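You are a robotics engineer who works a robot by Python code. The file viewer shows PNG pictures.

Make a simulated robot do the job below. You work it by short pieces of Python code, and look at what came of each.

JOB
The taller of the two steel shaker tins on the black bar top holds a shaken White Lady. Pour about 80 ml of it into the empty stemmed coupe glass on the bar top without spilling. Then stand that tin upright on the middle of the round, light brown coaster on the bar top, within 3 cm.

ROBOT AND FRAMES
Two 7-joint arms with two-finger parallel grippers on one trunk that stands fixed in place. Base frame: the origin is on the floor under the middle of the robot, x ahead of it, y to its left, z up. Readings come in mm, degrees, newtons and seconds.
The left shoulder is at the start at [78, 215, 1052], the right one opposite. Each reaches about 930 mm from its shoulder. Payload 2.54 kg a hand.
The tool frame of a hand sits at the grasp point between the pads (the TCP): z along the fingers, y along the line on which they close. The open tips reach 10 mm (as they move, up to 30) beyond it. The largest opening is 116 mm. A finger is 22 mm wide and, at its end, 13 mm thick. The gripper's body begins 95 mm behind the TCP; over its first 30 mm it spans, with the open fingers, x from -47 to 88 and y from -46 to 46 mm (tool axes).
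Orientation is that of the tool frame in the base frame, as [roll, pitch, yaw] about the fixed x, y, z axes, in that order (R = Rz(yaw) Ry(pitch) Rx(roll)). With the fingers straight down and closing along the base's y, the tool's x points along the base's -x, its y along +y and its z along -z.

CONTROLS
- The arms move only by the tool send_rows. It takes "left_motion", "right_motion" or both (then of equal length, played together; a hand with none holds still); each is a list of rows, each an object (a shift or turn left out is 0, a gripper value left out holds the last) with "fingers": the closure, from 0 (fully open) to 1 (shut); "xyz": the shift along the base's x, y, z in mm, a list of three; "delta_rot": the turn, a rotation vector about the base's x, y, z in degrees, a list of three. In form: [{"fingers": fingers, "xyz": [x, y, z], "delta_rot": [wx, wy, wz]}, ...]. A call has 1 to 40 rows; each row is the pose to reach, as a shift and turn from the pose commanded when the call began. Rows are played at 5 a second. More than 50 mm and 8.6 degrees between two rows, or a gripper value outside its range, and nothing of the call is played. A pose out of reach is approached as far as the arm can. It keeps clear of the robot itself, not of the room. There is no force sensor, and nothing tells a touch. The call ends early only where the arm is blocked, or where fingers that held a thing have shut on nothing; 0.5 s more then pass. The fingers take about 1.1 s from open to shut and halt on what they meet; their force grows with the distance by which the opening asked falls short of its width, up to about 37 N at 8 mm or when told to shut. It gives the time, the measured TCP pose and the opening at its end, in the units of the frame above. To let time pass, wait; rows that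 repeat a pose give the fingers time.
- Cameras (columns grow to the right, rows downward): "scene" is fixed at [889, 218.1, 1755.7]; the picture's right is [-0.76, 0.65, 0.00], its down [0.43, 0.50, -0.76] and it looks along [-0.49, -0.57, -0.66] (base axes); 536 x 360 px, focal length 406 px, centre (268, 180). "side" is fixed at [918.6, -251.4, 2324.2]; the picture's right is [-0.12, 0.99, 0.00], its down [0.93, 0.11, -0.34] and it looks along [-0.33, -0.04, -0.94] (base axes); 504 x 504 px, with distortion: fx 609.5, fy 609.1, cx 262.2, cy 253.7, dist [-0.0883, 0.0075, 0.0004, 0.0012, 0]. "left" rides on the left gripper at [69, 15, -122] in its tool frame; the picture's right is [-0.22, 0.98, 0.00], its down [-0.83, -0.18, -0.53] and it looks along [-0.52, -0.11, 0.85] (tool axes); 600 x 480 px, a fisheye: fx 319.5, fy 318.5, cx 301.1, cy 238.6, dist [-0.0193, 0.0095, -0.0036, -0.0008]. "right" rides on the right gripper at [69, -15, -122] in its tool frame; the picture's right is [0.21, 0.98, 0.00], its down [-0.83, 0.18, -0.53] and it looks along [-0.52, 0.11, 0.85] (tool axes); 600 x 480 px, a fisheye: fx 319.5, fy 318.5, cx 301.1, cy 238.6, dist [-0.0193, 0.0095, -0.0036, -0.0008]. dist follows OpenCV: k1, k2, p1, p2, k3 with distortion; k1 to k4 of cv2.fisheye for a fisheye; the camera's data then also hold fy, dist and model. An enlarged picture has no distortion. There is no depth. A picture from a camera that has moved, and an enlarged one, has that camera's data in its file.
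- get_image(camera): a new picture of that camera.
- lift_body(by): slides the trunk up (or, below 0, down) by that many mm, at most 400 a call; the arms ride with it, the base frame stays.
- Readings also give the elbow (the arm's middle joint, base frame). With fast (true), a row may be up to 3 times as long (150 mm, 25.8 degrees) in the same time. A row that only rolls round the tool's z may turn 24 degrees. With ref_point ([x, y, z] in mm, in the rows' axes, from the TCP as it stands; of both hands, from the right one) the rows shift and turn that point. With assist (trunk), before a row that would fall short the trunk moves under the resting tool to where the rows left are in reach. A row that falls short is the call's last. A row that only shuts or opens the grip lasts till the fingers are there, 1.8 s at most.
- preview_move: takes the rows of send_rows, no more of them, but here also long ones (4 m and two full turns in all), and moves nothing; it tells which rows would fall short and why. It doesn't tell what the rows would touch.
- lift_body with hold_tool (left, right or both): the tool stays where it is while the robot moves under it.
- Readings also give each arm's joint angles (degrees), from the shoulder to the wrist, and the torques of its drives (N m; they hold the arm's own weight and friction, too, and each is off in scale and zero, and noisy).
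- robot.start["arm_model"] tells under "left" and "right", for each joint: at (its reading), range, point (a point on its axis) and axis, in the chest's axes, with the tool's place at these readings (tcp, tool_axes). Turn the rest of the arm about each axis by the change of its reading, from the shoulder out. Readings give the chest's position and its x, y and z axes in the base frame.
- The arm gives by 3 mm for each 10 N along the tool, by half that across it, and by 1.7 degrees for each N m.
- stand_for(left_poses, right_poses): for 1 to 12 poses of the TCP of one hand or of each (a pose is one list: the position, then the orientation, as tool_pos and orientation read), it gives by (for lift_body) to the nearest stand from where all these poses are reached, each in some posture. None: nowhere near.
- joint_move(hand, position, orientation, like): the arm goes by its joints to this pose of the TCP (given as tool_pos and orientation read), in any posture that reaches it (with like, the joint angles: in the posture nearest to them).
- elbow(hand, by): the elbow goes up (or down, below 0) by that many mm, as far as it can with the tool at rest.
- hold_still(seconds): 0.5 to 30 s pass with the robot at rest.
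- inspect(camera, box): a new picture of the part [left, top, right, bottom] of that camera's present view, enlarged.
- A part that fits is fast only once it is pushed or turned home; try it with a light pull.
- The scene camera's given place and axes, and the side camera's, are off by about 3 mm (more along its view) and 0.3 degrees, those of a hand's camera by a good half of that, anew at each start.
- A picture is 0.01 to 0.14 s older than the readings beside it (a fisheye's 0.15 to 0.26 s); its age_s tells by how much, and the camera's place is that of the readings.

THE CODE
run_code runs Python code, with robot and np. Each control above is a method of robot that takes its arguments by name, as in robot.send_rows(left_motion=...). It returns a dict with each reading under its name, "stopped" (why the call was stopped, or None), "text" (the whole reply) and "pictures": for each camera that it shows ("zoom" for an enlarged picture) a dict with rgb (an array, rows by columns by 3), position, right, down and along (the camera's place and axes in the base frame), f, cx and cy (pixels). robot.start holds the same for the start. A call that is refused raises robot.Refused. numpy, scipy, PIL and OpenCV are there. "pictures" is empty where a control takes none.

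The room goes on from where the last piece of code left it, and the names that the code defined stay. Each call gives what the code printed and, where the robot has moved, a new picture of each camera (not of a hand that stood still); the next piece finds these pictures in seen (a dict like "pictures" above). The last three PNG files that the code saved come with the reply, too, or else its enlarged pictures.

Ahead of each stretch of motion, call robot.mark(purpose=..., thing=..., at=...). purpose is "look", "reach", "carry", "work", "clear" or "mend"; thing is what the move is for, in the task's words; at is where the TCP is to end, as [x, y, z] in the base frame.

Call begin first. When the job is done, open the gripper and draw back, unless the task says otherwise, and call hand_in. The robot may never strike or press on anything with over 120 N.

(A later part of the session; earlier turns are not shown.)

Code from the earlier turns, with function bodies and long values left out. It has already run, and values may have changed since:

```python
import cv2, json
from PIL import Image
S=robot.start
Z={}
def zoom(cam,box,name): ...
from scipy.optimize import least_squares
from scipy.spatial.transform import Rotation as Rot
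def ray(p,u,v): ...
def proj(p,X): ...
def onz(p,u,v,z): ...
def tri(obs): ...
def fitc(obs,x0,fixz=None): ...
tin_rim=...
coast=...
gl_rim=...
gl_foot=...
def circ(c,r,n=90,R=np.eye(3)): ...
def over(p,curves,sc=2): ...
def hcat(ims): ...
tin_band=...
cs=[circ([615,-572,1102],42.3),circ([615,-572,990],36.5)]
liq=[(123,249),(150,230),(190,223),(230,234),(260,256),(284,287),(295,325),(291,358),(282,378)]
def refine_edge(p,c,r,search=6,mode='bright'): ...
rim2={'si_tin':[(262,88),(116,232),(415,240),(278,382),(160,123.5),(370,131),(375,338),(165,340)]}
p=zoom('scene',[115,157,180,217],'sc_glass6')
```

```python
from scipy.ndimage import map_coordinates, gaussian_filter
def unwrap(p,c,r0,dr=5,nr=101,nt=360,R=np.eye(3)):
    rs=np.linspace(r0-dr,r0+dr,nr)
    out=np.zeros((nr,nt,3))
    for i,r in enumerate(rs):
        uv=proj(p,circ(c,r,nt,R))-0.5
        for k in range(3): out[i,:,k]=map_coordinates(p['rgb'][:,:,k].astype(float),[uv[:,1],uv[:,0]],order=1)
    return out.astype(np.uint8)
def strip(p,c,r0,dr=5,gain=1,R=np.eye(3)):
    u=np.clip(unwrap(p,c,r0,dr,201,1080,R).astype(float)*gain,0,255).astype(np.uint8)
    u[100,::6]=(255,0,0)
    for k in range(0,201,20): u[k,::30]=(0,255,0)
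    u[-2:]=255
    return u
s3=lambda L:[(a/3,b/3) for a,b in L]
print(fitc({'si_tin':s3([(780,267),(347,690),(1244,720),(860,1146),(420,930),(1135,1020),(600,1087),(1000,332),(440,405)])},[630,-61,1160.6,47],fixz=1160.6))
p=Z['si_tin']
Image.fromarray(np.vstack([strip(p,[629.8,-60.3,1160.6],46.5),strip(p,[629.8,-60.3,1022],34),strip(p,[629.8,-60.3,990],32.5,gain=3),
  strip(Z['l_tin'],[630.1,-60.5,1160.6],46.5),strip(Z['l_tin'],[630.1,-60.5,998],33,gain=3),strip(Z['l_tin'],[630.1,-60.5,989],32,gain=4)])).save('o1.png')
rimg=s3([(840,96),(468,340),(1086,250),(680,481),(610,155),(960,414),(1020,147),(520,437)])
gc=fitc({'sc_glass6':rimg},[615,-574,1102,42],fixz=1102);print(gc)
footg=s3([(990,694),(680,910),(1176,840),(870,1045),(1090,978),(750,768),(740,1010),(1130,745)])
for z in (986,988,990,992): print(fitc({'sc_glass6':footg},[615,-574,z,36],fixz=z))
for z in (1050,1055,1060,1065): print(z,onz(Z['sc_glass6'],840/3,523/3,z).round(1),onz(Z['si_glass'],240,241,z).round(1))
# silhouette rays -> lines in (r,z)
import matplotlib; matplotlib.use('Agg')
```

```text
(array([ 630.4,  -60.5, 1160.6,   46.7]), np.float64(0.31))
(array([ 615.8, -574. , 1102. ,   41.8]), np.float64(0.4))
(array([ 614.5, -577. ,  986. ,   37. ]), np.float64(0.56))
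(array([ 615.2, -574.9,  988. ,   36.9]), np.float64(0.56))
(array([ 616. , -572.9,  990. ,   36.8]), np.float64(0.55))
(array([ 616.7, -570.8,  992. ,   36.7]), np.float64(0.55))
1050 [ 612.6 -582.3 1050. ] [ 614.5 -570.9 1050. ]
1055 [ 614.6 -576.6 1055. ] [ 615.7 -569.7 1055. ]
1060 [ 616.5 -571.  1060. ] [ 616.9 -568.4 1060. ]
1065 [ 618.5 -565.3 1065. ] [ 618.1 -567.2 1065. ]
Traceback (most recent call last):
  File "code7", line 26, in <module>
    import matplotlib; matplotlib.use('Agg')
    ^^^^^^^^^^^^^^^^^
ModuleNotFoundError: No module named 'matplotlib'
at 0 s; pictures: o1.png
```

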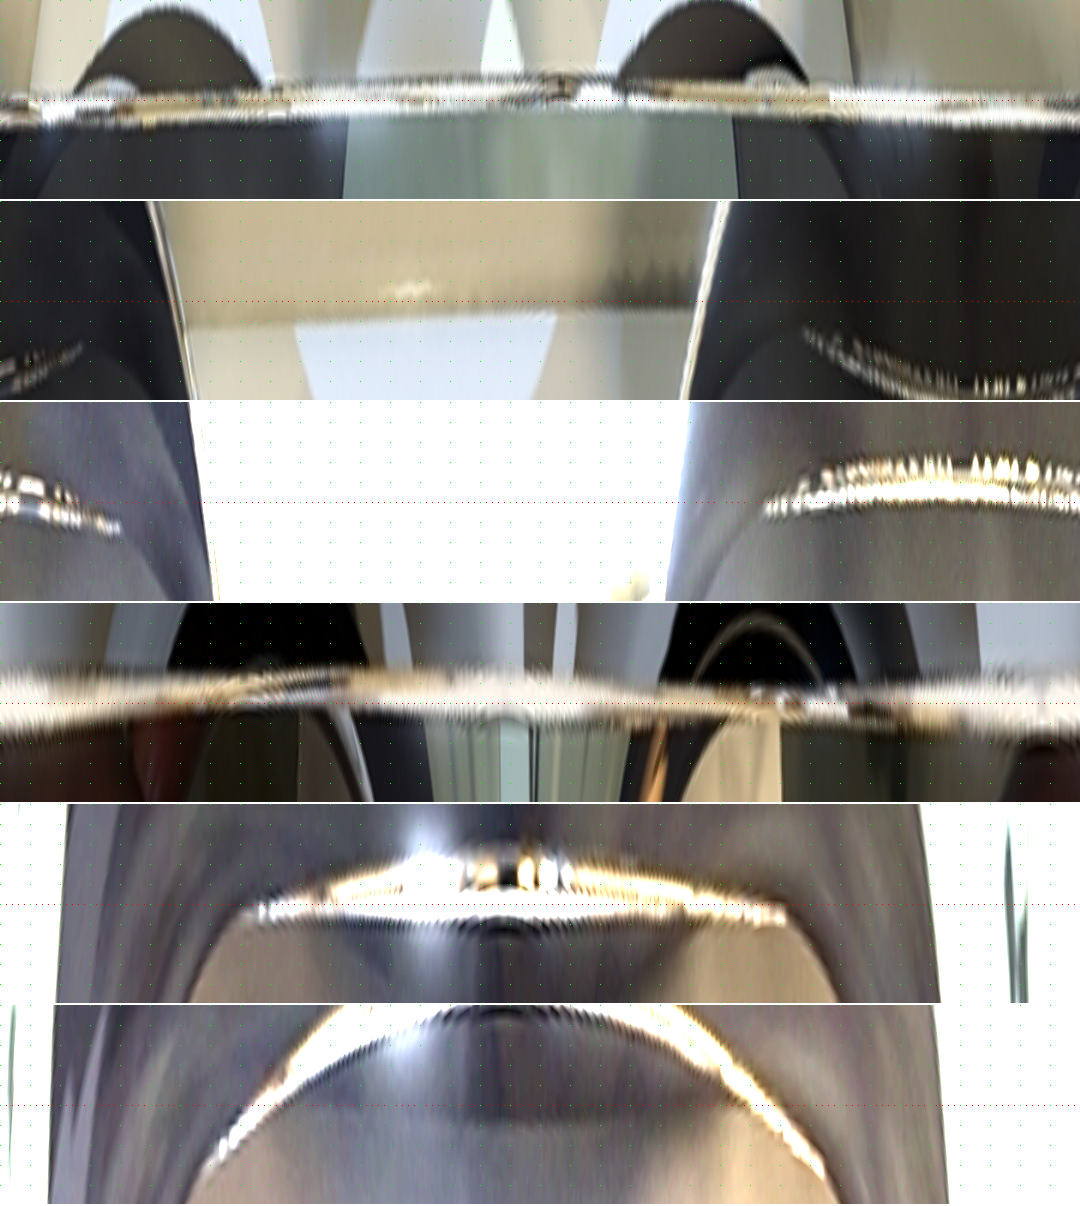

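```python
sil=s3([(462,360),(472,430),(500,500),(560,565),(640,610),(770,633),(900,611),(980,570),(1045,518),(1100,440),(1122,350),(1112,270)])
gcx=np.array([615.8,-574.0])
for z in range(1102,1052,-3):
    print(z,round(min(np.linalg.norm(onz(Z['sc_glass6'],u,v,z)[:2]-gcx) for u,v in sil),1),end=' | ')
print()
# tin volume against tilt
def tinvol(th,H=170.,r0=31.8,r1=46.0,head=0):
    h=np.linspace(0,H,600); r=r0+(r1-r0)*h/H
    t=np.radians(th)
    # liquid where  -x sin t + h cos t <= -r1 sin t + H cos t + head
    x0=r1-((H-h)*np.cos(t)+head)/np.sin(t)
    a=np.clip(x0/r,-1,1)
    A=r*r*(np.arccos(a)-a*np.sqrt(1-a*a))
    return np.trapezoid(A,h)/1000
for th in range(64,86): print(th,round(tinvol(th),1),round(tinvol(th,head=2),1),end=' | ')
print()
AM=S['arm_model']['right']
def fk(q,chest=np.array([48,-0.3,1052.1])):
    R=np.eye(3);t=np.zeros(3);pts=[]
    for i in range(7):
        a=np.array(AM['axis'][i]);a/=np.linalg.norm(a);p=np.array(AM['point'][i])
        pts.append(R@p+t+chest)
        Ri=Rot.from_rotvec(a*np.radians(q[i]-AM['at'][i])).as_matrix()
        t=R@(p-Ri@p)+t;R=R@Ri
    return R@np.array(AM['tcp'])+t+chest,R@np.array(AM['tool_axes']).T,np.array(pts)
lo,hi=np.array(AM['range']).T
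def ik(P,R,q0,w=0.02):
    q0=np.clip(np.array(q0,float),lo+.01,hi-.01)
    def f(q):
        p,r,_=fk(q)
        return np.r_[p-P,300*Rot.from_matrix(r@R.T).as_rotvec(),w*(q-q0)]
    s=least_squares(f,q0,bounds=(lo,hi))
    return s.x,np.linalg.norm(s.fun[:6])
def Rside(yaw,tilt=0,pitch=0):
    R0=np.array([[0,0,1],[0,-1,0],[1,0,0]],float).T  # columns x,y,z
    return Rot.from_euler('z',yaw,degrees=True).as_matrix()@Rot.from_euler('y',pitch,degrees=True).as_matrix()@Rot.from_euler('x',-tilt,degrees=True).as_matrix()@R0
def rpy(R): return Rot.from_matrix(R).as_euler('xyz',degrees=True)
def Rof(o): return Rot.from_euler('xyz',o,degrees=True).as_matrix()
q0=np.array(S['right_joint angles'])
rng=np.random.default_rng(0)
for nm,P,R in [('pre',[530,-97,1080],Rside(20)),('grasp',[630,-61,1080],Rside(20)),('pour',[585,-655,1150],Rside(-20,80)),('coast',[669,-220,1085],Rside(0))]:
    print(nm)
    for k in range(7):
        q,e=ik(np.array(P),R,q0 if k==0 else rng.uniform(lo,hi))
        if e<1: print('  ',k,q.round(0),fk(q)[2][3].round(0))
```

```text
1102 42.7 | 1099 43.0 | 1096 43.7 | 1093 44.1 | 1090 44.1 | 1087 44.3 | 1084 43.8 | 1081 43.3 | 1078 41.8 | 1075 40.4 | 1072 38.2 | 1069 35.3 | 1066 32.3 | 1063 28.9 | 1060 25.5 | 1057 22.1 | 1054 18.7 | 
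64 323.1 345.0 | 65 305.7 328.1 | 66 287.3 310.2 | 67 268.4 291.4 | 68 249.3 272.3 | 69 230.2 253.1 | 70 211.2 233.8 | 71 192.4 214.7 | 72 173.9 195.7 | 73 155.7 177.1 | 74 138.0 158.9 | 75 120.9 141.1 | 76 104.3 123.9 | 77 88.4 107.2 | 78 73.3 91.2 | 79 59.0 76.0 | 80 45.7 61.6 | 81 33.4 48.1 | 82 22.5 35.7 | 83 13.0 24.6 | 84 5.3 14.9 | 85 0.4 7.1 | 
pre
grasp
   1 [  56.   38.  -47.  128.    9.  -62. -126.] [ 322. -421.  906.]
   5 [ 99.  50. -94. 128.   5. -58. -88.] [ 317. -469. 1087.]
pour
   0 [152.  15. 125. 101. 139.  57. 143.] [ 245. -320. 1342.]
   1 [  39.  109.  -37.  101. -164.   19.    9.] [  25. -550. 1143.]
   2 [166.  26. 136. 101. 135.  44. 126.] [ 164. -383. 1348.]
   3 [ 106.    0.   88.  101.  164.   82. -171.] [ 414. -238. 1149.]
   5 [167.  26. 136. 101. 135.  44. 126.] [ 164. -383. 1348.]
   6 [  17.  124.  -32.  101.  -22.  -20. -115.] [  41. -512. 1236.]
coast
   3 [  36.   19.  -10.  124.    3.  -68. -159.] [ 289. -328.  796.]
at 0 s; pictures: none, as the robot has not moved
```

```python
def sols(P,R,n=60):
    out=[]
    for k in range(n):
        q,e=ik(np.array(P,float),R,rng.uniform(lo,hi),w=0.005)
        if e<1: out.append(q)
    return sorted(out,key=lambda q:(q[2]>0,q[5]>0,q[0]))
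import time
t=time.time()
for nm,P,R in [('grasp0',[630,-61,1080],Rside(10)),('grasp',[630,-61,1080],Rside(40))]:
    print(nm)
    for q in sols(P,R,40): print('  ',q.round(0),fk(q)[2][3].round(0))
print(time.time()-t)
P0=np.array(S['right_tool_pos']);R00=Rof(S['right_orientation'])
def row(P,R,Pc,Rc,f=None):
    d={'xyz':[float(x) for x in np.array(P)-Pc],'delta_rot':[float(x) for x in Rot.from_matrix(R@Rc.T).as_rotvec(degrees=True)]}
    if f is not None: d['fingers']=float(f)
    return d
r=robot.preview_move(right_motion=[row([540,-125,1085],Rside(35),P0,R00),row([630,-61,1080],Rside(35),P0,R00)])
print(r)
```

```text
grasp0
   [ 28. -23. -11. 128. -11. -68. 169.] [245. -75. 777.]
   [ 28. -23. -11. 128. -11. -68. 169.] [245. -75. 777.]
   [ 28. -23. -11. 128. -11. -68. 169.] [245. -75. 777.]
   [ 28. -23. -11. 128. -11. -68. 169.] [245. -75. 777.]
   [ 28. -21. -12. 128. -11. -68. 172.] [249. -88. 774.]
   [ 28. -21. -12. 128. -11. -68. 172.] [249. -88. 774.]
   [ 28. -21. -12. 128. -11. -68. 172.] [249. -88. 774.]
   [ 28. -21. -12. 128. -11. -68. 172.] [249. -88. 774.]
   [  68.   37.  -61.  127.    1.  -76. -113.] [ 349. -414.  954.]
   [ 114.   40. -111.  127.    8.  -73.  -75.] [ 336. -427. 1160.]
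   [ 125.   36. -122.  127.    9.  -72.  -65.] [ 325. -407. 1211.]
   [ 147.   16. -147.  127.   12.  -66.  -35.] [ 277. -303. 1327.]
   [-55. 144.  58. 128.   9. -72. -65.] [ 324. -407. 1211.]
   [-50. 147.  52. 128.  10. -71. -59.] [ 317. -393. 1237.]
   [-50. 147.  52. 128.  10. -71. -59.] [ 317. -393. 1237.]
   [-50. 147.  52. 128.  10. -71. -59.] [ 317. -393. 1237.]
grasp
   [ 35.   9.  -6. 121.  44. -65. 172.] [ 295. -269.  782.]
   [  46.   39.  -30.  121.   45.  -42. -160.] [ 290. -428.  871.]
   [  53.   47.  -41.  121.   41.  -35. -148.] [ 287. -462.  916.]
   [  64.   53.  -54.  121.   34.  -30. -134.] [ 283. -485.  964.]
   [  82.   58.  -76.  121.   20.  -24. -111.] [ 279. -502. 1029.]
   [  84.   58.  -78.  121.   18.  -24. -109.] [ 278. -503. 1035.]
   [  84.   58.  -78.  121.   18.  -24. -108.] [ 278. -503. 1036.]
   [ 107.   58. -105.  121.   -5.  -22.  -77.] [ 273. -502. 1107.]
   [ 116.   56. -115.  121.  -14.  -23.  -64.] [ 270. -496. 1136.]
   [ 140.   42. -147.  121.  -39.  -34.  -22.] [ 262. -441. 1248.]
   [  36.   16.  -10.  121. -134.   60.   -3.] [ 295. -307.  792.]
   [  39.   24.  -16.  121. -134.   54.    5.] [ 293. -354.  813.]
   [  39.   25.  -16.  121. -134.   54.    5.] [ 293. -356.  814.]
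   [  49.   43.  -35.  121. -137.   39.   26.] [ 288. -446.  893.]
   [  54.   48.  -42.  121. -140.   35.   33.] [ 286. -465.  921.]
   [  57.   50.  -45.  121. -141.   33.   37.] [ 285. -472.  934.]
   [  62.   52.  -51.  121. -144.   31.   43.] [ 284. -482.  955.]
   [  70.   55.  -62.  121. -150.   27.   54.] [ 282. -494.  989.]
   [  74.   56.  -66.  121. -153.   26.   58.] [ 281. -497. 1001.]
   [  86.   58.  -81.  121. -164.   24.   74.] [ 278. -503. 1043.]
   [ 118.   56. -117.  121.  164.   24.  119.] [ 270. -494. 1142.]
   [-49. 130.  46. 121. -30. -28. -39.] [ 266. -473. 1198.]
   [-47. 132.  43. 121. -33. -29. -35.] [ 265. -467. 1209.]
   [-39. 139.  32. 121. -40. -35. -20.] [ 261. -436. 1254.]
   [-37. 141.  30. 121. -41. -36. -17.] [ 260. -428. 1263.]
   [-34. 147.  23. 121. -44. -41.  -9.] [ 258. -399. 1290.]
   [-34. 147.  23. 121. -44. -41.  -9.] [ 258. -399. 1290.]
   [ 38. -23.  14. 121.  33. -86. 145.] [291. -83. 807.]
   [ 38. -23.  14. 121.  33. -86. 145.] [291. -83. 807.]
   [ 38. -23.  14. 121.  33. -86. 145.] [291. -83. 807.]
   [-62. 124.  63. 121. 164.  24. 119.] [ 270. -494. 1142.]
   [  35.   -5.    2.  121. -139.   75.  -19.] [ 295. -186.  778.]
4.99493932723999
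{'stopped': None, 'text': 'right hand would fall short: row 1, 2 (row 1: joint 1, 6 at its end (1 is at the shoulder); short by 362.0 mm and 141.0 degrees; another posture of the arm reaches the last pose; with assist the robot looks for a place from which the rows are in reach)', 'right hand would fall short': 'row 1, 2 (row 1: joint 1, 6 at its end (1 is at the shoulder); short by 362.0 mm and 141.0 degrees; another posture of the arm reaches the last pose; with assist the robot looks for a place from which the rows are in reach)', 'pictures': {}}
at 0 s; pictures: scene, side
```

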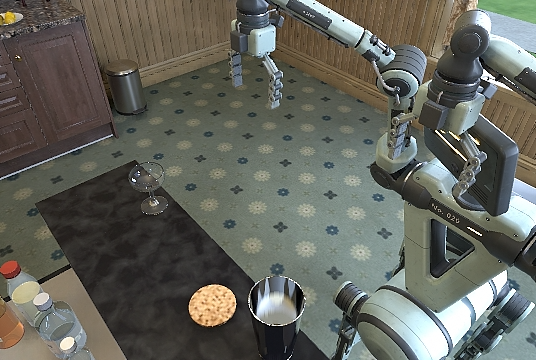

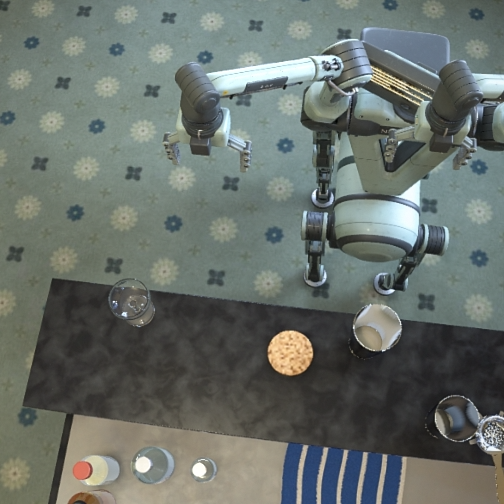

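```python
TIN=np.array([630.3,-61.0]); GL=np.array([614.5,-574.0]); CO=np.array([669.3,-219.9])
def segdist(p,a,b):
    t=np.clip((p-a)@(b-a)/((b-a)@(b-a)),0,1);return np.linalg.norm(p-a-t*(b-a))
def jpath(q1,show=False):
    ps=[fk(q0+(q1-q0)*s) for s in np.linspace(0,1,21)]
    a,b=ps[0][0],ps[-1][0]
    if show:
        for p,R,pts in ps[::2]: print('     ',p.round(0),R[:,2].round(2),'elbow',pts[3].round(0),'wrist',pts[5].round(0))
    return max(segdist(p[0],a,b) for p in ps),min(p[0][2] for p in ps)
for yaw,back,z in [(40,130,1100),(45,170,1150),(45,200,1200),(55,170,1150)]:
    d=np.array([np.cos(np.radians(yaw)),np.sin(np.radians(yaw))])
    P=np.r_[TIN-back*d,z]
    for like in ([46,39,-30,125,45,-42,-160],[49,43,-35,125,-137,39,26],[39,24,-16,125,-134,54,5],[40,5,10,125,-130,70,-15]):
        q,e=ik(P,Rside(yaw),like)
        print(yaw,P.round(0),q.round(0),round(e,1),fk(q)[2][3].round(0),np.round(jpath(q)))
q,e=ik(np.r_[TIN-170*np.array([.707,.707]),1150],Rside(45),[39,24,-16,125,-134,54,5]);jpath(q,True)
```

```text
40 [ 531. -145. 1100.] [  28.   59.   -7.  137.   61.  -40. -159.] 0.0 [ 182. -513.  898.] [ 493. 1088.]
40 [ 531. -145. 1100.] [  35.   71.  -19.  137. -125.   28.   34.] 0.0 [ 161. -545.  966.] [ 403. 1100.]
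40 [ 531. -145. 1100.] [  27.   35.    4.  137. -118.   61.    6.] 0.0 [ 227. -417.  807.] [ 293. 1100.]
40 [ 531. -145. 1100.] [  31.   10.   13.  137. -123.   84.   -8.] 0.0 [ 274. -280.  769.] [ 226. 1100.]
45 [ 510. -181. 1150.] [  26.   73.    2.  133.   90.  -32. -172.] 3.0 [ 140. -551.  971.] [ 552. 1035.]
45 [ 510. -181. 1150.] [ 51.  89. -30. 133. -76.  15.   0.] 0.1 [  99. -565. 1057.] [ 492. 1150.]
45 [ 510. -181. 1150.] [  34.   37.   13.  133. -101.   69.    2.] 0.0 [ 250. -428.  833.] [ 299. 1150.]
45 [ 510. -181. 1150.] [  41.   17.   20.  133. -109.   90.   -4.] 0.0 [ 310. -323.  812.] [ 243. 1150.]
45 [ 489. -202. 1200.] [  37.   55.   12.  131.   90.  -59. -172.] 1.0 [ 213. -505.  909.] [ 522. 1069.]
45 [ 489. -202. 1200.] [ 68.  93. -38. 131. -61.  21.  -7.] 0.1 [  77. -565. 1070.] [ 527. 1162.]
45 [ 489. -202. 1200.] [ 43.  40.  16. 131. -96.  75.   7.] 0.0 [ 272. -445.  872.] [ 313. 1187.]
45 [ 489. -202. 1200.] [  50.   22.   22.  131. -104.   94.    3.] 0.0 [ 337. -353.  860.] [ 259. 1200.]
55 [ 533. -200. 1150.] [  36.   63.   -2.  129.   90.  -43. -172.] 56.2 [ 189. -526.  935.] [ 521. 1078.]
55 [ 533. -200. 1150.] [ 35.  44.  10. 120. -82.  64. -14.] 0.0 [ 237. -459.  857.] [ 318. 1150.]
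55 [ 533. -200. 1150.] [ 38.  33.  15. 120. -89.  75. -13.] 0.0 [ 272. -410.  834.] [ 282. 1150.]
55 [ 533. -200. 1150.] [ 44.  17.  23. 120. -98.  92. -14.] 0.0 [ 320. -327.  825.] [ 233. 1150.]
      [ 388. -419. 1306.] [-0.  0. -1.] elbow [ 198. -187. 1380.] wrist [ 388. -419. 1541.]
      [ 332. -509. 1223.] [-0.38 -0.02 -0.92] elbow [ 265. -215. 1348.] wrist [ 421. -504. 1440.]
      [ 243. -557. 1187.] [-0.73  0.05 -0.69] elbow [ 323. -243. 1302.] wrist [ 413. -568. 1348.]
      [ 159. -563. 1207.] [-0.93  0.19 -0.32] elbow [ 367. -270. 1243.] wrist [ 377. -608. 1281.]
      [ 114. -533. 1267.] [-0.92  0.38  0.09] elbow [ 396. -296. 1176.] wrist [ 330. -623. 1245.]
      [ 126. -479. 1336.] [-0.7   0.57  0.43] elbow [ 408. -321. 1105.] wrist [ 291. -613. 1235.]
      [ 191. -413. 1384.] [-0.34  0.72  0.61] elbow [ 403. -345. 1035.] wrist [ 272. -581. 1242.]
      [ 287. -346. 1390.] [0.05 0.79 0.61] elbow [ 383. -367.  969.] wrist [ 276. -533. 1247.]
      [ 387. -284. 1346.] [0.38 0.8  0.46] elbow [ 349. -389.  912.] wrist [ 299. -473. 1238.]
      [ 467. -230. 1261.] [0.6  0.76 0.24] elbow [ 303. -409.  866.] wrist [ 326. -409. 1206.]
      [ 510. -181. 1150.] [0.71 0.71 0.  ] elbow [ 250. -428.  833.] wrist [ 344. -347. 1150.]
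at 0 s; pictures: none, as the robot has not moved
```

```python
def Rz(a): return Rot.from_euler('z',a,degrees=True).as_matrix()
def dirv(y): return np.array([np.cos(np.radians(y)),np.sin(np.radians(y))])
def reach_path(yaw,mode,n=12,mid=None,zg=1080,back=120):
    Pp=np.r_[TIN-back*dirv(yaw),zg+5]
    out=[]
    rv=Rot.from_matrix(Rside(yaw)@R00.T).as_rotvec()
    for s in np.linspace(0,1,n+1)[1:]:
        m=(P0+Pp)/2 if mid is None else np.array(mid)
        P=(1-s)**2*P0+2*s*(1-s)*m+s*s*Pp
        if mode=='short': R=Rot.from_rotvec(rv*s).as_matrix()@R00
        elif mode=='long': R=Rot.from_rotvec(rv*(1-2*np.pi/np.linalg.norm(rv))*s).as_matrix()@R00
        elif mode=='yl': R=Rside(-180+(180+yaw)*s,0,90*(1-s))
        elif mode=='ys': R=Rside(180-(180-yaw)*s,0,90*(1-s))
        elif mode in('rl','rs'):
            t0=-(180+yaw) if mode=='rl' else (180-yaw)
            R=Rside(yaw,t0*(1-s),90*(1-s))
        out.append((P,R))
    out.append((np.r_[TIN,zg],Rside(yaw)))
    return out
print(np.abs(Rside(40,-220,90)-R00).max(),np.abs(Rside(-180,0,90)-R00).max())
for yaw in (30,45,60):
  for mode in ('short','long','yl','ys','rl','rs'):
    pa=reach_path(yaw,mode)
    r=robot.preview_move(right_motion=[row(P,R,P0,R00) for P,R in pa])
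    print(yaw,mode,r['text'][:260])
```

```text
0.0017453283658984654 0.0017453283658985309
30 short right hand would fall short: row 3, 4, 5, 6, 7, 8, 9, 10, 11, 12, 13 (row 3: joint 1, 6, 7 at its end (1 is at the shoulder); short by 7.0 mm and 3.0 degrees; another posture of the arm reaches the last pose; with assist the robot looks for a place from which 
30 long right hand would fall short: row 1, 2, 3, 4, 5, 6, 7, 8, 9, 10, 11, 12, 13 (row 1: the arm would meet the robot's body; short by 11.0 mm and 6.0 degrees; another posture of the arm reaches the last pose; with assist the robot looks for a place from which the r
30 yl right hand would fall short: row 3, 4, 5, 6, 7, 8, 9, 10, 11, 12, 13 (row 3: the arm would meet the robot's body; short by 10.0 mm and 6.0 degrees; another posture of the arm reaches the last pose; with assist the robot looks for a place from which the rows ar
30 ys right hand would fall short: row 1, 2, 3, 4, 5, 6, 7, 8, 9, 10, 11, 12, 13 (row 1: joint 1, 3, 6 at its end (1 is at the shoulder); short by 5.0 mm and 2.0 degrees; another posture of the arm reaches the last pose; with assist the robot looks for a place from 
30 rl right hand would fall short: row 2, 4, 5, 6, 7, 8, 9, 10, 11, 12, 13 (row 2: the arm would meet the robot's body; short by 33.0 mm and 19.0 degrees; another posture of the arm reaches the last pose; with assist the robot looks for a place from which the rows a
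30 rs right hand would fall short: row 2, 3, 4, 5, 6, 7, 8, 9, 10, 11, 12, 13 (row 2: the arm would meet the robot's body; short by 6.0 mm and 3.0 degrees; another posture of the arm reaches the last pose; with assist the robot looks for a place from which the rows 
45 short right hand would fall short: row 1, 2, 3, 4, 5, 6, 7, 8, 9, 10, 11, 12, 13 (row 1: joint 1, 6 at its end (1 is at the shoulder); short by 4.0 mm and 2.0 degrees; another posture of the arm reaches the last pose; with assist the robot looks for a place from whi
45 long right hand would fall short: row 1, 2, 3, 4, 5, 6, 7, 8, 9, 10, 11, 12, 13 (row 1: the arm would meet the robot's body; short by 15.0 mm and 9.0 degrees; another posture of the arm reaches the last pose; with assist the robot looks for a place from which the r
45 yl right hand would fall short: row 3, 4, 5, 6, 7, 8, 9, 10, 11, 12, 13 (row 3: the arm would meet the robot's body; short by 8.0 mm and 5.0 degrees; another posture of the arm reaches the last pose; with assist the robot looks for a place from which the rows are
45 ys right hand would fall short: row 2, 3, 4, 5, 6, 7, 8, 9, 10, 11, 12, 13 (row 2: joint 1, 3, 6 at its end (1 is at the shoulder); short by 31.0 mm and 14.0 degrees; another posture of the arm reaches the last pose; with assist the robot looks for a place from w
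45 rl right hand would fall short: row 4, 5, 6, 7, 8, 9, 10, 11, 12, 13 (row 4: the arm would meet the robot's body; short by 31.0 mm and 19.0 degrees; another posture of the arm reaches the last pose; with assist the robot looks for a place from which the rows are 
45 rs right hand would fall short: row 4, 5, 6, 7, 8, 9, 10, 11, 12, 13 (row 4: the arm would meet the robot's body; short by 32.0 mm and 14.0 degrees; another posture of the arm reaches the last pose; with assist the robot looks for a place from which the rows are 
60 short right hand would fall short: row 1, 2, 3, 4, 5, 6, 7, 8, 9, 10, 11, 12, 13 (row 1: joint 1, 6 at its end (1 is at the shoulder); short by 8.0 mm and 3.0 degrees; another posture of the arm reaches the last pose; with assist the robot looks for a place from whi
60 long right hand would fall short: row 1, 2, 3, 4, 5, 6, 7, 8, 9, 10, 11, 12, 13 (row 1: the arm would meet the robot's body; short by 14.0 mm and 8.0 degrees; another posture of the arm reaches the last pose; with assist the robot looks for a place from which the r
60 yl right hand would fall short: row 3, 4, 5, 6, 7, 8, 9, 10, 11, 12, 13 (row 3: the arm would meet the robot's body; short by 7.0 mm and 4.0 degrees; another posture of the arm reaches the last pose; with assist the robot looks for a place from which the rows are
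60 ys right hand would fall short: row 2, 3, 4, 5, 6, 7, 8, 9, 10, 11, 12, 13 (row 2: joint 1, 3, 6 at its end (1 is at the shoulder); short by 31.0 mm and 13.0 degrees; another posture of the arm reaches the last pose; with assist the robot looks for a place from w
60 rl right hand would fall short: row 10, 13 (row 10: the arm would meet the robot's body; short by 30.0 mm and 319.0 degrees; another posture of the arm reaches the last pose; with assist the robot looks for a place from which the rows are in reach)
60 rs right hand would fall short: row 5, 6, 7, 8, 9, 10, 11, 12, 13 (row 5: joint 6, 7 at its end (1 is at the shoulder); short by 3.0 mm and 1.0 degrees; another posture of the arm reaches the last pose; with assist the robot looks for a place from which the rows
at 0 s; pictures: scene, side
```

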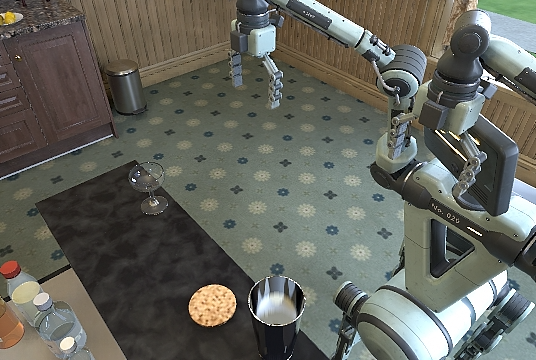

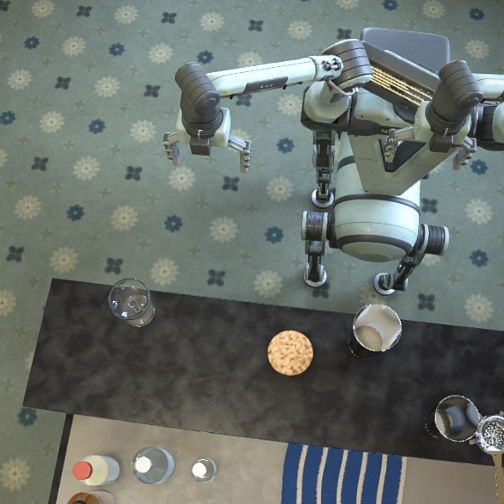

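```python
def jlen(q1):
    ps=np.array([fk(q0+(q1-q0)*s)[0] for s in np.linspace(0,1,21)])
    return np.linalg.norm(np.diff(ps,axis=0),axis=1).sum()
for yaw,back,z in [(35,120,1090),(45,130,1090),(55,130,1090),(45,160,1120),(55,160,1120)]:
    P=np.r_[TIN-back*dirv(yaw),z]
    for like in ([31,10,13,130,-110,84,-8],[35,0,18,130,-115,94,-14],[40,-8,22,130,-120,100,-20],[45,-16,26,130,-120,108,-24]):
        q,e=ik(P,Rside(yaw),like)
        print(yaw,P.round(0),q.round(0),round(e,1),fk(q)[2][3].round(0),np.round(jpath(q)),round(jlen(q)))
q,e=ik(np.r_[TIN-130*dirv(45),1090],Rside(45),[35,0,18,130,-115,94,-14]);jpath(q,True)
ZG=1078.
def tcp_for_lip(L,yaw,tilt,lip_t=None):
    R=Rside(yaw,tilt)
    lt=np.array([1160.6-ZG,-47,0]) if lip_t is None else lip_t
    return np.array(L)-R@lt,R
def follow(q,keys,n=6):
    for (Pa,ya,ta),(Pb,yb,tb) in zip(keys[:-1],keys[1:]):
        for s in np.linspace(0,1,n+1)[1:]:
            q,e=ik(np.array(Pa)*(1-s)+np.array(Pb)*s,Rside(ya+(yb-ya)*s,ta+(tb-ta)*s),q)
        print('   ',np.round(Pb),yb,tb,q.round(0),round(e,1),fk(q)[2][3].round(0))
    return q
for py in (10,-10):
    follow(q,[(np.r_[TIN-130*dirv(45),1090],45,0),(np.r_[TIN,ZG],45,0),([625,-200,1200],35,0),(tcp_for_lip([614,-420,1260],py,45)[0],py+5,45),(tcp_for_lip([614,-574,1128],py,70)[0],py,70),(tcp_for_lip([614,-574,1120],py,83)[0],py,83),([640,-350,1220],25,0),(np.r_[CO,ZG+6],30,0),(np.r_[CO-120*dirv(30),ZG+6],30,0)])
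```

```text
35 [ 532. -130. 1090.] [  29.    8.    8.  141. -133.   81.   -5.] 0.0 [ 262. -268.  758.] [ 226. 1090.] 1023
35 [ 532. -130. 1090.] [  31.   -2.   12.  141. -136.   89.  -12.] 0.0 [ 273. -207.  761.] [ 204. 1090.] 960
35 [ 532. -130. 1090.] [  33.  -10.   16.  141. -139.   95.  -19.] 0.0 [ 281. -158.  772.] [ 187. 1090.] 916
35 [ 532. -130. 1090.] [  35.  -17.   19.  141. -142.  100.  -25.] 0.0 [ 286. -117.  788.] [ 175. 1090.] 884
45 [ 538. -153. 1090.] [  30.   12.   16.  133. -114.   82.  -13.] 0.0 [ 266. -295.  767.] [ 228. 1090.] 993
45 [ 538. -153. 1090.] [  34.    2.   20.  133. -118.   92.  -18.] 0.0 [ 287. -234.  771.] [ 202. 1090.] 917
45 [ 538. -153. 1090.] [  37.   -6.   25.  133. -122.   99.  -22.] 0.0 [ 302. -187.  784.] [ 184. 1090.] 867
45 [ 538. -153. 1090.] [  40.  -13.   29.  133. -126.  106.  -27.] 0.0 [ 314. -147.  802.] [ 170. 1090.] 830
55 [ 556. -167. 1090.] [  34.   14.   19.  121. -101.   85.  -22.] 0.0 [ 285. -303.  783.] [ 223. 1090.] 970
55 [ 556. -167. 1090.] [  38.    4.   24.  121. -107.   95.  -24.] 0.0 [ 307. -250.  789.] [ 196. 1090.] 894
55 [ 556. -167. 1090.] [  41.   -3.   29.  121. -111.  103.  -27.] 0.0 [ 323. -208.  801.] [ 178. 1090.] 843
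55 [ 556. -167. 1090.] [  45.   -9.   33.  121. -116.  109.  -30.] 0.0 [ 336. -173.  818.] [ 164. 1090.] 806
45 [ 517. -174. 1120.] [  35.   16.   20.  134. -110.   86.   -8.] 0.0 [ 284. -316.  787.] [ 239. 1120.] 957
45 [ 517. -174. 1120.] [  39.    6.   24.  134. -114.   96.  -12.] 0.0 [ 310. -257.  792.] [ 212. 1120.] 881
45 [ 517. -174. 1120.] [  42.   -2.   28.  134. -119.  104.  -16.] 0.0 [ 328. -211.  806.] [ 193. 1120.] 830
45 [ 517. -174. 1120.] [  46.   -9.   32.  134. -123.  111.  -20.] 0.0 [ 341. -171.  824.] [ 179. 1120.] 794
55 [ 539. -192. 1120.] [ 38.  17.  22. 121. -98.  89. -18.] 0.0 [ 298. -324.  802.] [ 232. 1120.] 937
55 [ 539. -192. 1120.] [  42.    8.   27.  121. -103.   99.  -19.] 0.0 [ 324. -272.  809.] [ 206. 1120.] 862
55 [ 539. -192. 1120.] [  46.    1.   31.  121. -108.  106.  -22.] 0.0 [ 342. -231.  822.] [ 187. 1120.] 811
55 [ 539. -192. 1120.] [  50.   -5.   36.  121. -113.  113.  -24.] 0.0 [ 356. -196.  840.] [ 172. 1120.] 773
      [ 388. -419. 1306.] [-0.  0. -1.] elbow [ 198. -187. 1380.] wrist [ 388. -419. 1541.]
      [ 336. -483. 1239.] [-0.42 -0.05 -0.91] elbow [ 265. -194. 1348.] wrist [ 434. -471. 1452.]
      [ 266. -511. 1221.] [-0.77 -0.01 -0.64] elbow [ 324. -200. 1301.] wrist [ 448. -510. 1370.]
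      [ 214. -503. 1247.] [-0.96  0.13 -0.25] elbow [ 371. -206. 1244.] wrist [ 440. -534. 1305.]
      [ 202. -466. 1295.] [-0.93  0.32  0.16] elbow [ 405. -212. 1177.] wrist [ 421. -542. 1259.]
      [ 236. -410. 1339.] [-0.71  0.52  0.47] elbow [ 425. -216. 1105.] wrist [ 403. -533. 1228.]
      [ 304. -347. 1354.] [-0.37  0.69  0.62] elbow [ 428. -221. 1030.] wrist [ 390. -509. 1208.]
      [ 388. -285. 1331.] [0.01 0.8  0.61] elbow [ 415. -225.  956.] wrist [ 386. -472. 1188.]
      [ 464. -231. 1270.] [0.33 0.83 0.45] elbow [ 386. -228.  886.] wrist [ 385. -425. 1164.]
      [ 516. -187. 1185.] [0.57 0.79 0.23] elbow [ 343. -231.  823.] wrist [ 383. -373. 1131.]
      [ 538. -153. 1090.] [ 0.71  0.71 -0.  ] elbow [ 287. -234.  771.] wrist [ 372. -319. 1090.]
    [ 630.  -61. 1078.] 45 0 [  36.   -6.    6.  119. -133.   78.  -24.] 0.0 [ 300. -180.  783.]
    [ 625 -200 1200] 35 0 [  56.    6.   16.  115. -131.   92.  -13.] 0.0 [ 376. -260.  872.]
    [ 630. -510. 1235.] 15 45 [  61.   37.   28.   90. -121.   85.  -69.] 0.0 [ 325. -434.  933.]
    [ 630. -666. 1144.] 10 70 [  54.   46.   37.   68. -113.   78. -116.] 0.0 [ 278. -475.  926.]
    [ 629. -660. 1157.] 10 83 [  54.   47.   35.   69. -112.   77. -127.] 0.0 [ 275. -478.  930.]
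    [ 640 -350 1220] 25 0 [  61.   16.   27.  105. -131.   94.  -21.] 0.0 [ 379. -322.  908.]
    [ 669. -220. 1084.] 30 0 [  41.    0.   21.  114. -134.   81.  -29.] 0.0 [ 320. -223.  798.]
    [ 565. -280. 1084.] 30 0 [  35.    6.   34.  128. -122.   93.  -24.] 0.0 [ 293. -262.  779.]
    [ 630.  -61. 1078.] 45 0 [  36.   -6.    6.  119. -133.   78.  -24.] 0.0 [ 300. -180.  783.]
    [ 625 -200 1200] 35 0 [  56.    6.   16.  115. -131.   92.  -13.] 0.0 [ 376. -260.  872.]
    [ 598. -510. 1235.] -5 45 [  53.   38.   24.  108. -140.   82.  -51.] 0.0 [ 305. -437.  903.]
    [ 598. -666. 1144.] -10 70 [  37.   44.   38.   92. -128.   65.  -93.] 0.0 [ 238. -469.  870.]
    [ 599. -660. 1157.] -10 83 [  37.   47.   35.   92. -127.   64. -102.] 0.0 [ 227. -481.  879.]
    [ 640 -350 1220] 25 0 [  59.   21.   24.  105. -126.   90.  -18.] 0.0 [ 365. -348.  901.]
    [ 669. -220. 1084.] 30 0 [  39.    6.   17.  114. -132.   76.  -24.] 0.0 [ 310. -255.  792.]
    [ 565. -280. 1084.] 30 0 [  32.   11.   31.  128. -119.   87.  -20.] 0.0 [ 273. -294.  772.]
at 0 s; pictures: none, as the robot has not moved
```

```python
ZG=1080.
YG=45
P=np.r_[TIN-140*dirv(YG),1092]
q,e=ik(P,Rside(YG),[38,-6,25,133,-122,100,-22]);print(q.round(1),e,jpath(q))
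robot.mark(purpose='reach',thing='the taller steel shaker tin',at=[float(TIN[0]),float(TIN[1]),ZG])
r=robot.joint_move(hand='right',position=[float(x) for x in P],orientation=[float(x) for x in rpy(Rside(YG))],like=[float(x) for x in q])
print(r['text']);last=r
```

```text
[  37.4   -5.6   26.2  133.3 -121.1  100.8  -21.5] 0.00022375290524040978 (np.float64(184.892363985841), np.float64(1092.0000167889452))
solution.py:74: UserWarning: Gimbal lock detected. Setting third angle to zero since it is not possible to uniquely determine all angles.
Traceback (most recent call last):
  File "code13", line 6, in <module>
    r=robot.joint_move(hand='right',position=[float(x) for x in P],orientation=[float(x) for x in rpy(Rside(YG))],like=[float(x) for x in q])
Refused: it found no way there; nothing moved
at 0 s; pictures: scene, side
```

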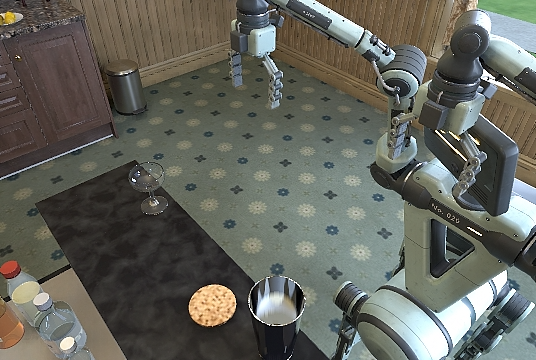

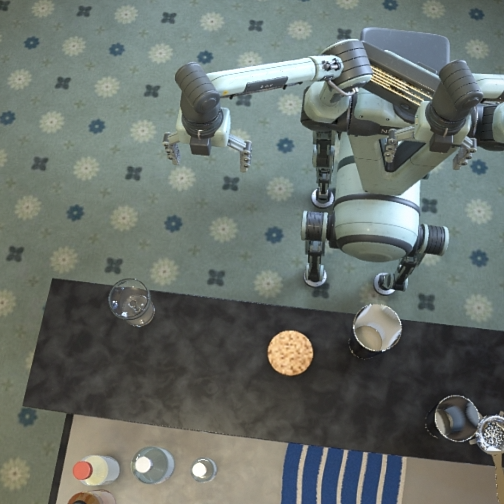

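```python
import warnings; warnings.filterwarnings('ignore')
from math import comb
def bez(C,s):
    n=len(C)-1
    return sum(comb(n,i)*(1-s)**(n-i)*s**i*np.array(C[i],float) for i in range(n+1))
def design(P,R,like,wt=0.3):
    qe,e=ik(P,R,like)
    ss=np.linspace(0,1,13)
    def f(x):
        C=[q0,x[:7],x[7:14],qe]
        qs=np.array([bez(C,s) for s in ss]); F=[fk(q) for q in qs]
        ps=np.array([a[0] for a in F])
        dr=np.array([Rot.from_matrix(b[1]@a[1].T).as_rotvec(degrees=True) for a,b in zip(F[:-1],F[1:])])
        return np.r_[np.diff(qs,axis=0).ravel(),wt*np.diff(ps,axis=0).ravel(),0.7*dr.ravel(),5*np.maximum(0,qs[1:]-(hi-6)).ravel(),5*np.maximum(0,(lo+10)-qs[1:]).ravel()]
    s=least_squares(f,np.r_[q0+(qe-q0)/3,q0+2*(qe-q0)/3],max_nfev=25)
    return [q0,s.x[:7],s.x[7:14],qe]
def rest(yaw,py=0):
    return [(np.r_[TIN,ZG],Rside(yaw)),([625,-200,1200],Rside(35)),tcp_for_lip([614,-420,1260],py+5,45),tcp_for_lip([614,-574,1128],py,70),tcp_for_lip([614,-574,1120],py,83),tcp_for_lip([614,-420,1260],py+5,45),([640,-350,1220],Rside(25)),(np.r_[CO,ZG+6],Rside(30)),(np.r_[CO-120*dirv(30),ZG+6],Rside(30))]
DES={}
for yaw in (45,58):
  for nm,like in (('B',[35,10,18,130,-110,88,-14]),('A',[46,39,-30,125,45,-42,-160])):
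    for wt in (0.1,0.5):
        C=design(np.r_[TIN-140*dirv(yaw),1092],Rside(yaw),like,wt);DES[yaw,nm,wt]=C
        pa=[fk(bez(C,s))[:2] for s in np.linspace(0,1,25)[1:]]
        r=robot.preview_move(right_motion=[row(P,R,P0,R00) for P,R in pa+rest(yaw)])
        print(yaw,nm,wt,r['text'][:250])
        for s in (.25,.5,.75,1): print('     ',bez(C,s).round(0),fk(bez(C,s))[0].round(0),fk(bez(C,s))[1][:,2].round(2))
```

```text
45 B 0.1 every row is in reach
      [132.  -6.  85.  89.  -1. 107.  90.] [ 190. -490. 1198.] [-0.72  0.17 -0.67]
      [100.  -0.  58. 110. -31. 109.  53.] [ 142. -335. 1274.] [-0.67  0.74  0.  ]
      [ 65.   7.  37. 124. -68. 107.  17.] [ 336. -191. 1255.] [0.05 0.98 0.17]
      [  31.    9.   19.  133. -114.   86.  -14.] [ 531. -160. 1092.] [ 0.71  0.71 -0.  ]
45 B 0.5 every row is in reach
      [110. -15.  83.  60. -13. 109.  87.] [ 410. -462. 1272.] [-0.91 -0.39 -0.1 ]
      [ 74.  -9.  63.  79. -43. 109.  49.] [ 430. -375. 1235.] [-0.64  0.35  0.69]
      [ 48.   2.  45. 107. -74. 105.  15.] [ 478. -260. 1162.] [0.17 0.9  0.41]
      [  31.    9.   19.  133. -114.   86.  -14.] [ 531. -160. 1092.] [ 0.71  0.71 -0.  ]
45 A 0.1 right hand would fall short: row 14 (row 14: the arm would meet the other arm; short by 35.0 mm and 6.0 degrees; another posture of the arm reaches the last pose; with assist the robot looks for a place from which the rows are in reach)
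      [117.  10.  65.  88.  14.  94.  51.] [ 115. -576. 1176.] [-0.76  0.12 -0.64]
      [ 75.  39.  29. 117.  20.  64. -24.] [   4. -384. 1344.] [-0.92  0.39  0.12]
      [ 42.  65.   4. 135.  42.  24. -98.] [ 274. -183. 1386.] [-0.13  0.65  0.75]
      [  25.   72.   -9.  133.   80.  -23. -172.] [ 531. -160. 1092.] [ 0.71  0.71 -0.  ]
45 A 0.5 right hand would fall short: row 11, 12, 13, 14, 15, 16, 17, 18 (row 11: joint 2, 6 at its end (1 is at the shoulder); short by 5.0 mm and 3.0 degrees; another posture of the arm reaches the last pose; with assist the robot looks for a place from whi
      [ 93. -12.  48.  64.  10. 105.  49.] [ 412. -446. 1279.] [-0.89 -0.45 -0.04]
      [ 43.  16.   7.  88.  12.  82. -25.] [ 451. -354. 1230.] [-0.56  0.04  0.83]
      [ 19.  52. -11. 116.  34.  41. -98.] [ 507. -236. 1179.] [0.25 0.47 0.84]
      [  25.   72.   -9.  133.   80.  -23. -172.] [ 531. -160. 1092.] [ 0.71  0.71 -0.  ]
58 B 0.1 every row is in reach
      [133.  -6.  86.  85.   0. 107.  89.] [ 209. -505. 1204.] [-0.72  0.1  -0.69]
      [100.   1.  60. 102. -26. 108.  50.] [ 158. -378. 1278.] [-0.77  0.64 -0.02]
      [ 67.   8.  39. 112. -59. 108.  11.] [ 343. -233. 1269.] [-0.14  0.97  0.22]
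      [ 37.  11.  22. 118. -99.  91. -24.] [ 556. -180. 1092.] [ 0.53  0.85 -0.  ]
58 B 0.5 every row is in reach
      [113. -15.  84.  58.  -8. 109.  86.] [ 418. -466. 1270.] [-0.87 -0.44 -0.2 ]
      [ 76.  -9.  62.  71. -36. 109.  45.] [ 447. -390. 1233.] [-0.73  0.18  0.65]
      [ 51.   2.  44.  94. -65. 107.   8.] [ 495. -279. 1164.] [-0.03  0.85  0.52]
      [ 37.  11.  22. 118. -99.  91. -24.] [ 556. -180. 1092.] [ 0.53  0.85 -0.  ]
58 A 0.1 every row is in reach
      [133.   4.  65.  86.   8. 103.  77.] [ 106. -532. 1230.] [-0.59  0.15 -0.8 ]
      [107.  32.  19. 101.  -6.  91.  26.] [  15. -319. 1346.] [-0.65  0.67 -0.37]
      [ 86.  62. -24. 111. -16.  69. -23.] [ 282. -144. 1333.] [-0.23  0.97 -0.08]
      [ 73.  82. -65. 118. -18.  24. -68.] [ 556. -180. 1092.] [0.53 0.85 0.  ]
58 A 0.5 every row is in reach
      [100. -12.  56.  58.   6. 109.  75.] [ 417. -443. 1288.] [-0.89 -0.43 -0.12]
      [ 64.  17.  15.  65.  -7. 107.  23.] [ 458. -358. 1253.] [-0.74  0.36  0.56]
      [ 54.  56. -20.  84. -16.  85. -25.] [ 503. -256. 1180.] [-0.16  0.96  0.21]
      [ 73.  82. -65. 118. -18.  24. -68.] [ 556. -180. 1092.] [0.53 0.85 0.  ]
at 0 s; pictures: scene, side
```

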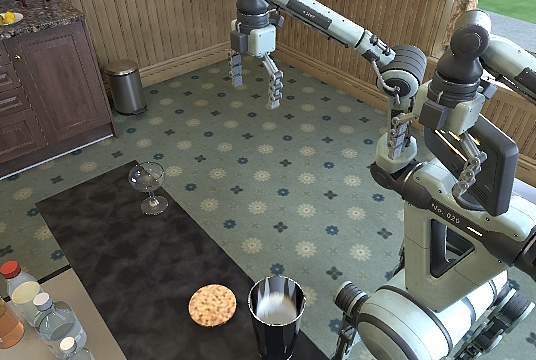

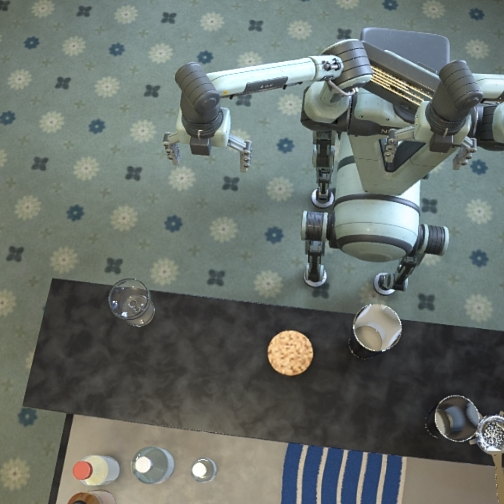

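```python
def bardist(p): return np.hypot(max(0,564-p[0]),max(0,p[2]-989))
def cyld(p,c,r,zt): return np.hypot(max(0,np.linalg.norm(p[:2]-c)-r),max(0,p[2]-zt))
def clear(q):
    p,R,pts=fk(q)
    body=[pts[3]+(pts[5]-pts[3])*s for s in np.linspace(0,1,6)]+[pts[5]+(p-pts[5])*s for s in np.linspace(0,1,5)]
    return min(bardist(b) for b in body),min(cyld(b,GL,45,1102) for b in body),min(cyld(b,TIN,47,1161) for b in body)
for wt in (0.1,0.15,0.2,0.27):
    C=design(np.r_[TIN-130*dirv(45),1086],Rside(45),[35,10,18,130,-110,88,-14],wt);DES[wt]=C
    qs=[bez(C,s) for s in np.linspace(0,1,25)]
    pa=[fk(q)[:2] for q in qs]
    rot=sum(Rot.from_matrix(b[1]@a[1].T).magnitude() for a,b in zip(pa[:-1],pa[1:]))*57.3
    ln=sum(np.linalg.norm(b[0]-a[0]) for a,b in zip(pa[:-1],pa[1:]))
    r=robot.preview_move(right_motion=[row(P,R,P0,R00) for P,R in pa[1:]+rest(45)])
    print(wt,r['text'][:200],round(rot),round(ln),np.min([clear(q) for q in qs],0).round(0))
    for q in qs[4::4]: print('     ',q.round(0),fk(q)[0].round(0),fk(q)[1][:,2].round(2),fk(q)[2][5].round(0))
```

```text
0.1 every row is in reach 196 987 [100. 286.  83.]
      [142.  -8.  94.  81.   7. 108. 103.] [ 262. -501. 1207.] [-0.52  0.02 -0.85] [ 384. -506. 1407.]
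      [121.  -5.  75.  97. -11. 107.  77.] [ 140. -450. 1219.] [-0.83  0.36 -0.43] [ 335. -533. 1320.]
      [ 99.  -0.  58. 110. -32. 109.  52.] [ 146. -332. 1278.] [-0.67  0.74  0.01] [ 303. -507. 1276.]
      [ 76.   4.  43. 120. -56. 109.  28.] [ 267. -223. 1284.] [-0.2   0.96  0.19] [ 314. -449. 1240.]
      [ 53.   7.  29. 127. -84. 102.   5.] [ 418. -160. 1206.] [0.29 0.95 0.12] [ 348. -383. 1178.]
      [  31.    8.   18.  133. -115.   85.  -15.] [ 538. -153. 1086.] [ 0.71  0.71 -0.  ] [ 372. -319. 1086.]
0.15 every row is in reach 220 802 [100. 233.  83.]
      [139. -13.  94.  76.   5. 108. 102.] [ 297. -483. 1237.] [-0.59 -0.14 -0.8 ] [ 435. -451. 1424.]
      [116. -12.  76.  90. -13. 108.  77.] [ 208. -445. 1246.] [-0.94  0.16 -0.3 ] [ 429. -482. 1317.]
      [ 92.  -7.  60. 103. -33. 109.  51.] [ 214. -346. 1279.] [-0.78  0.6   0.17] [ 397. -488. 1240.]
      [ 69.  -0.  46. 115. -56. 109.  27.] [ 312. -244. 1266.] [-0.26  0.91  0.32] [ 372. -458. 1191.]
      [ 48.   6.  32. 125. -83. 102.   5.] [ 438. -176. 1184.] [0.29 0.94 0.16] [ 369. -398. 1146.]
      [  31.    8.   18.  133. -115.   85.  -15.] [ 538. -153. 1086.] [ 0.71  0.71 -0.  ] [ 372. -319. 1086.]
0.2 every row is in reach 242 673 [100. 154.  83.]
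      [136. -13.  94.  71.   3. 109. 102.] [ 325. -486. 1253.] [-0.64 -0.23 -0.73] [ 477. -431. 1424.]
      [110. -13.  77.  82. -15. 108.  76.] [ 269. -456. 1258.] [-0.99  0.03 -0.14] [ 501. -463. 1292.]
      [ 86.  -8.  63.  95. -35. 109.  50.] [ 281. -369. 1273.] [-0.8   0.49  0.35] [ 468. -485. 1190.]
      [ 64.  -2.  49. 109. -57. 108.  26.] [ 360. -270. 1245.] [-0.25  0.86  0.45] [ 417. -472. 1139.]
      [ 45.   4.  35. 122. -83. 102.   4.] [ 459. -195. 1165.] [0.31 0.93 0.21] [ 386. -413. 1116.]
      [  31.    8.   18.  133. -115.   85.  -15.] [ 538. -153. 1086.] [ 0.71  0.71 -0.  ] [ 372. -319. 1086.]
0.27 every row is in reach 263 556 [100.  94.  83.]
      [132. -13.  94.  65.   1. 109. 101.] [ 358. -485. 1265.] [-0.69 -0.33 -0.65] [ 519. -408. 1418.]
      [105. -13.  78.  74. -18. 108.  75.] [ 334. -459. 1264.] [-0.99 -0.1   0.02] [ 567. -435. 1258.]
      [ 81.  -9.  64.  88. -38. 109.  49.] [ 350. -382. 1258.] [-0.76  0.39  0.52] [ 528. -474. 1136.]
      [ 60.  -3.  52. 103. -59. 108.  25.] [ 407. -289. 1220.] [-0.2   0.81  0.56] [ 454. -478. 1090.]
      [ 43.   3.  37. 119. -84. 101.   4.] [ 480. -210. 1147.] [0.34 0.91 0.24] [ 400. -424. 1091.]
      [  31.    8.   18.  133. -115.   85.  -15.] [ 538. -153. 1086.] [ 0.71  0.71 -0.  ] [ 372. -319. 1086.]
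at 0 s; pictures: scene, side
```

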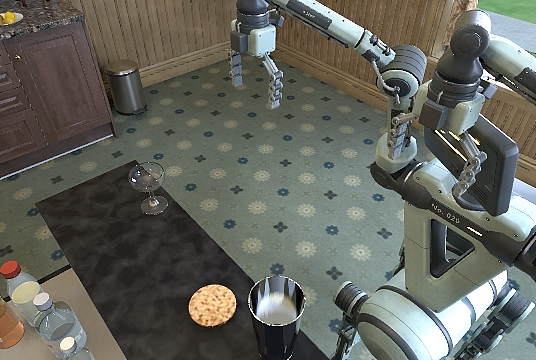

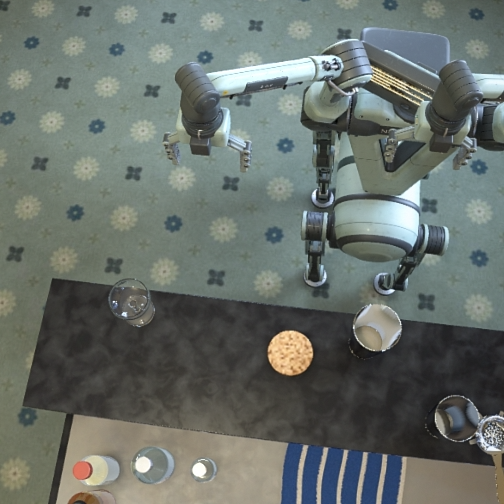

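```python
def resample(fn,dmax=42,rmax=7.6,N=300,ease=(2,3),n=None):
    ss=np.linspace(0,1,N+1); pa=[fn(s) for s in ss]
    c=np.r_[0,np.cumsum([max(np.linalg.norm(np.array(b[0])-a[0])/dmax,np.degrees(Rot.from_matrix(b[1]@a[1].T).magnitude())/rmax,1e-9) for a,b in zip(pa[:-1],pa[1:])])]
    k=1 if n is None else n
    while True:
        i=np.arange(k)
        w=np.minimum(1,np.minimum((i+1)/(ease[0]+1),(k-i)/(ease[1]+1)))
        if w.sum()>=c[-1] or n is not None: break
        k+=1
    return [fn(s) for s in np.interp(np.cumsum(w)/w.sum()*c[-1],c,ss)]
Pc,Rc=P0.copy(),R00.copy()
def play(pa,f=None,pre=True):
    global Pc,Rc,last
    rows=[row(P,R,Pc,Rc,None if f is None else (f[i] if hasattr(f,'__len__') else f)) for i,(P,R) in enumerate(pa)]
    if pre:
        t=robot.preview_move(right_motion=rows)['text']
        if 'every row' not in t: print('NOT PLAYED',t); return None
    last=robot.send_rows(right_motion=rows)
    Pc,Rc=np.array(pa[-1][0],float),pa[-1][1]
    print(len(rows),'rows; stopped:',last['stopped'],{k:last[k] for k in last if k.startswith('right') or k in('time_s','chest position')})
    print('err',(np.array(last['right_tool_pos'])-Pc).round(1),Rot.from_matrix(Rof(last['right_orientation'])@Rc.T).as_rotvec(degrees=True).round(2))
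    return last
C=DES[0.15]
off=P0-fk(q0)[0]
pa=resample(lambda s:(fk(bez(C,s))[0]+off*(1-s),fk(bez(C,s))[1]))
print(len(pa))
robot.mark(purpose='reach',thing='the taller steel shaker tin',at=[float(TIN[0]),float(TIN[1]),ZG])
r=play(pa)
if r: print(r['text'])
```

```text
32
32 rows; stopped: None {'time_s': 6.9, 'right_tool_pos': [537.3, -152.5, 1084.9], 'right_orientation': [161.1, -89.8, 63.7], 'right_gripper_width': 116.1, 'right_joint angles': [30.1, 8.7, 17.4, 132.9, -115.3, 84.5, -15.1], 'right_joint torques': [16.67, 2.33, 0.4, 2.46, 0.31, -1.69, 0.01], 'right_elbow': [268.1, -273.5, 763.4], "right joints allow a turn about the tool's z of": [160.0, -170.0], 'chest position': [47.5, -0.2, 1054.0]}
err [-1.1  0.4 -1.1] [-0.18  0.09 -0.2 ]
time_s: 6.9
left_tool_pos: [332.2, -19.4, 1306.1]
left_orientation: [-179.9, 0.1, -179.9]
left_gripper_width: 116.0
left_joint angles: [160.7, 8.7, -104.0, 66.6, -23.2, 115.1, -115.1]
left_joint torques: [7.6, 5.0, 3.37, -6.09, 0.09, 0.1, 0.01]
left_elbow: [196.9, 248.4, 1381.6]
right_tool_pos: [537.3, -152.5, 1084.9]
right_orientation: [161.1, -89.8, 63.7]
right_gripper_width: 116.1
right_joint angles: [30.1, 8.7, 17.4, 132.9, -115.3, 84.5, -15.1]
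right_joint torques: [16.67, 2.33, 0.4, 2.46, 0.31, -1.69, 0.01]
right_elbow: [268.1, -273.5, 763.4]
right joints allow a turn about the tool's z of: [160.0, -170.0]
trunk travel left (down, up): [-289.0, 0.0]
chest position: [47.5, -0.2, 1054.0]
chest axes: [[1.0, 0.0, 0.0], [0.0, 1.0, 0.0], [0.0, 0.0, 1.0]]
at 7 s; pictures: scene, right, side
```

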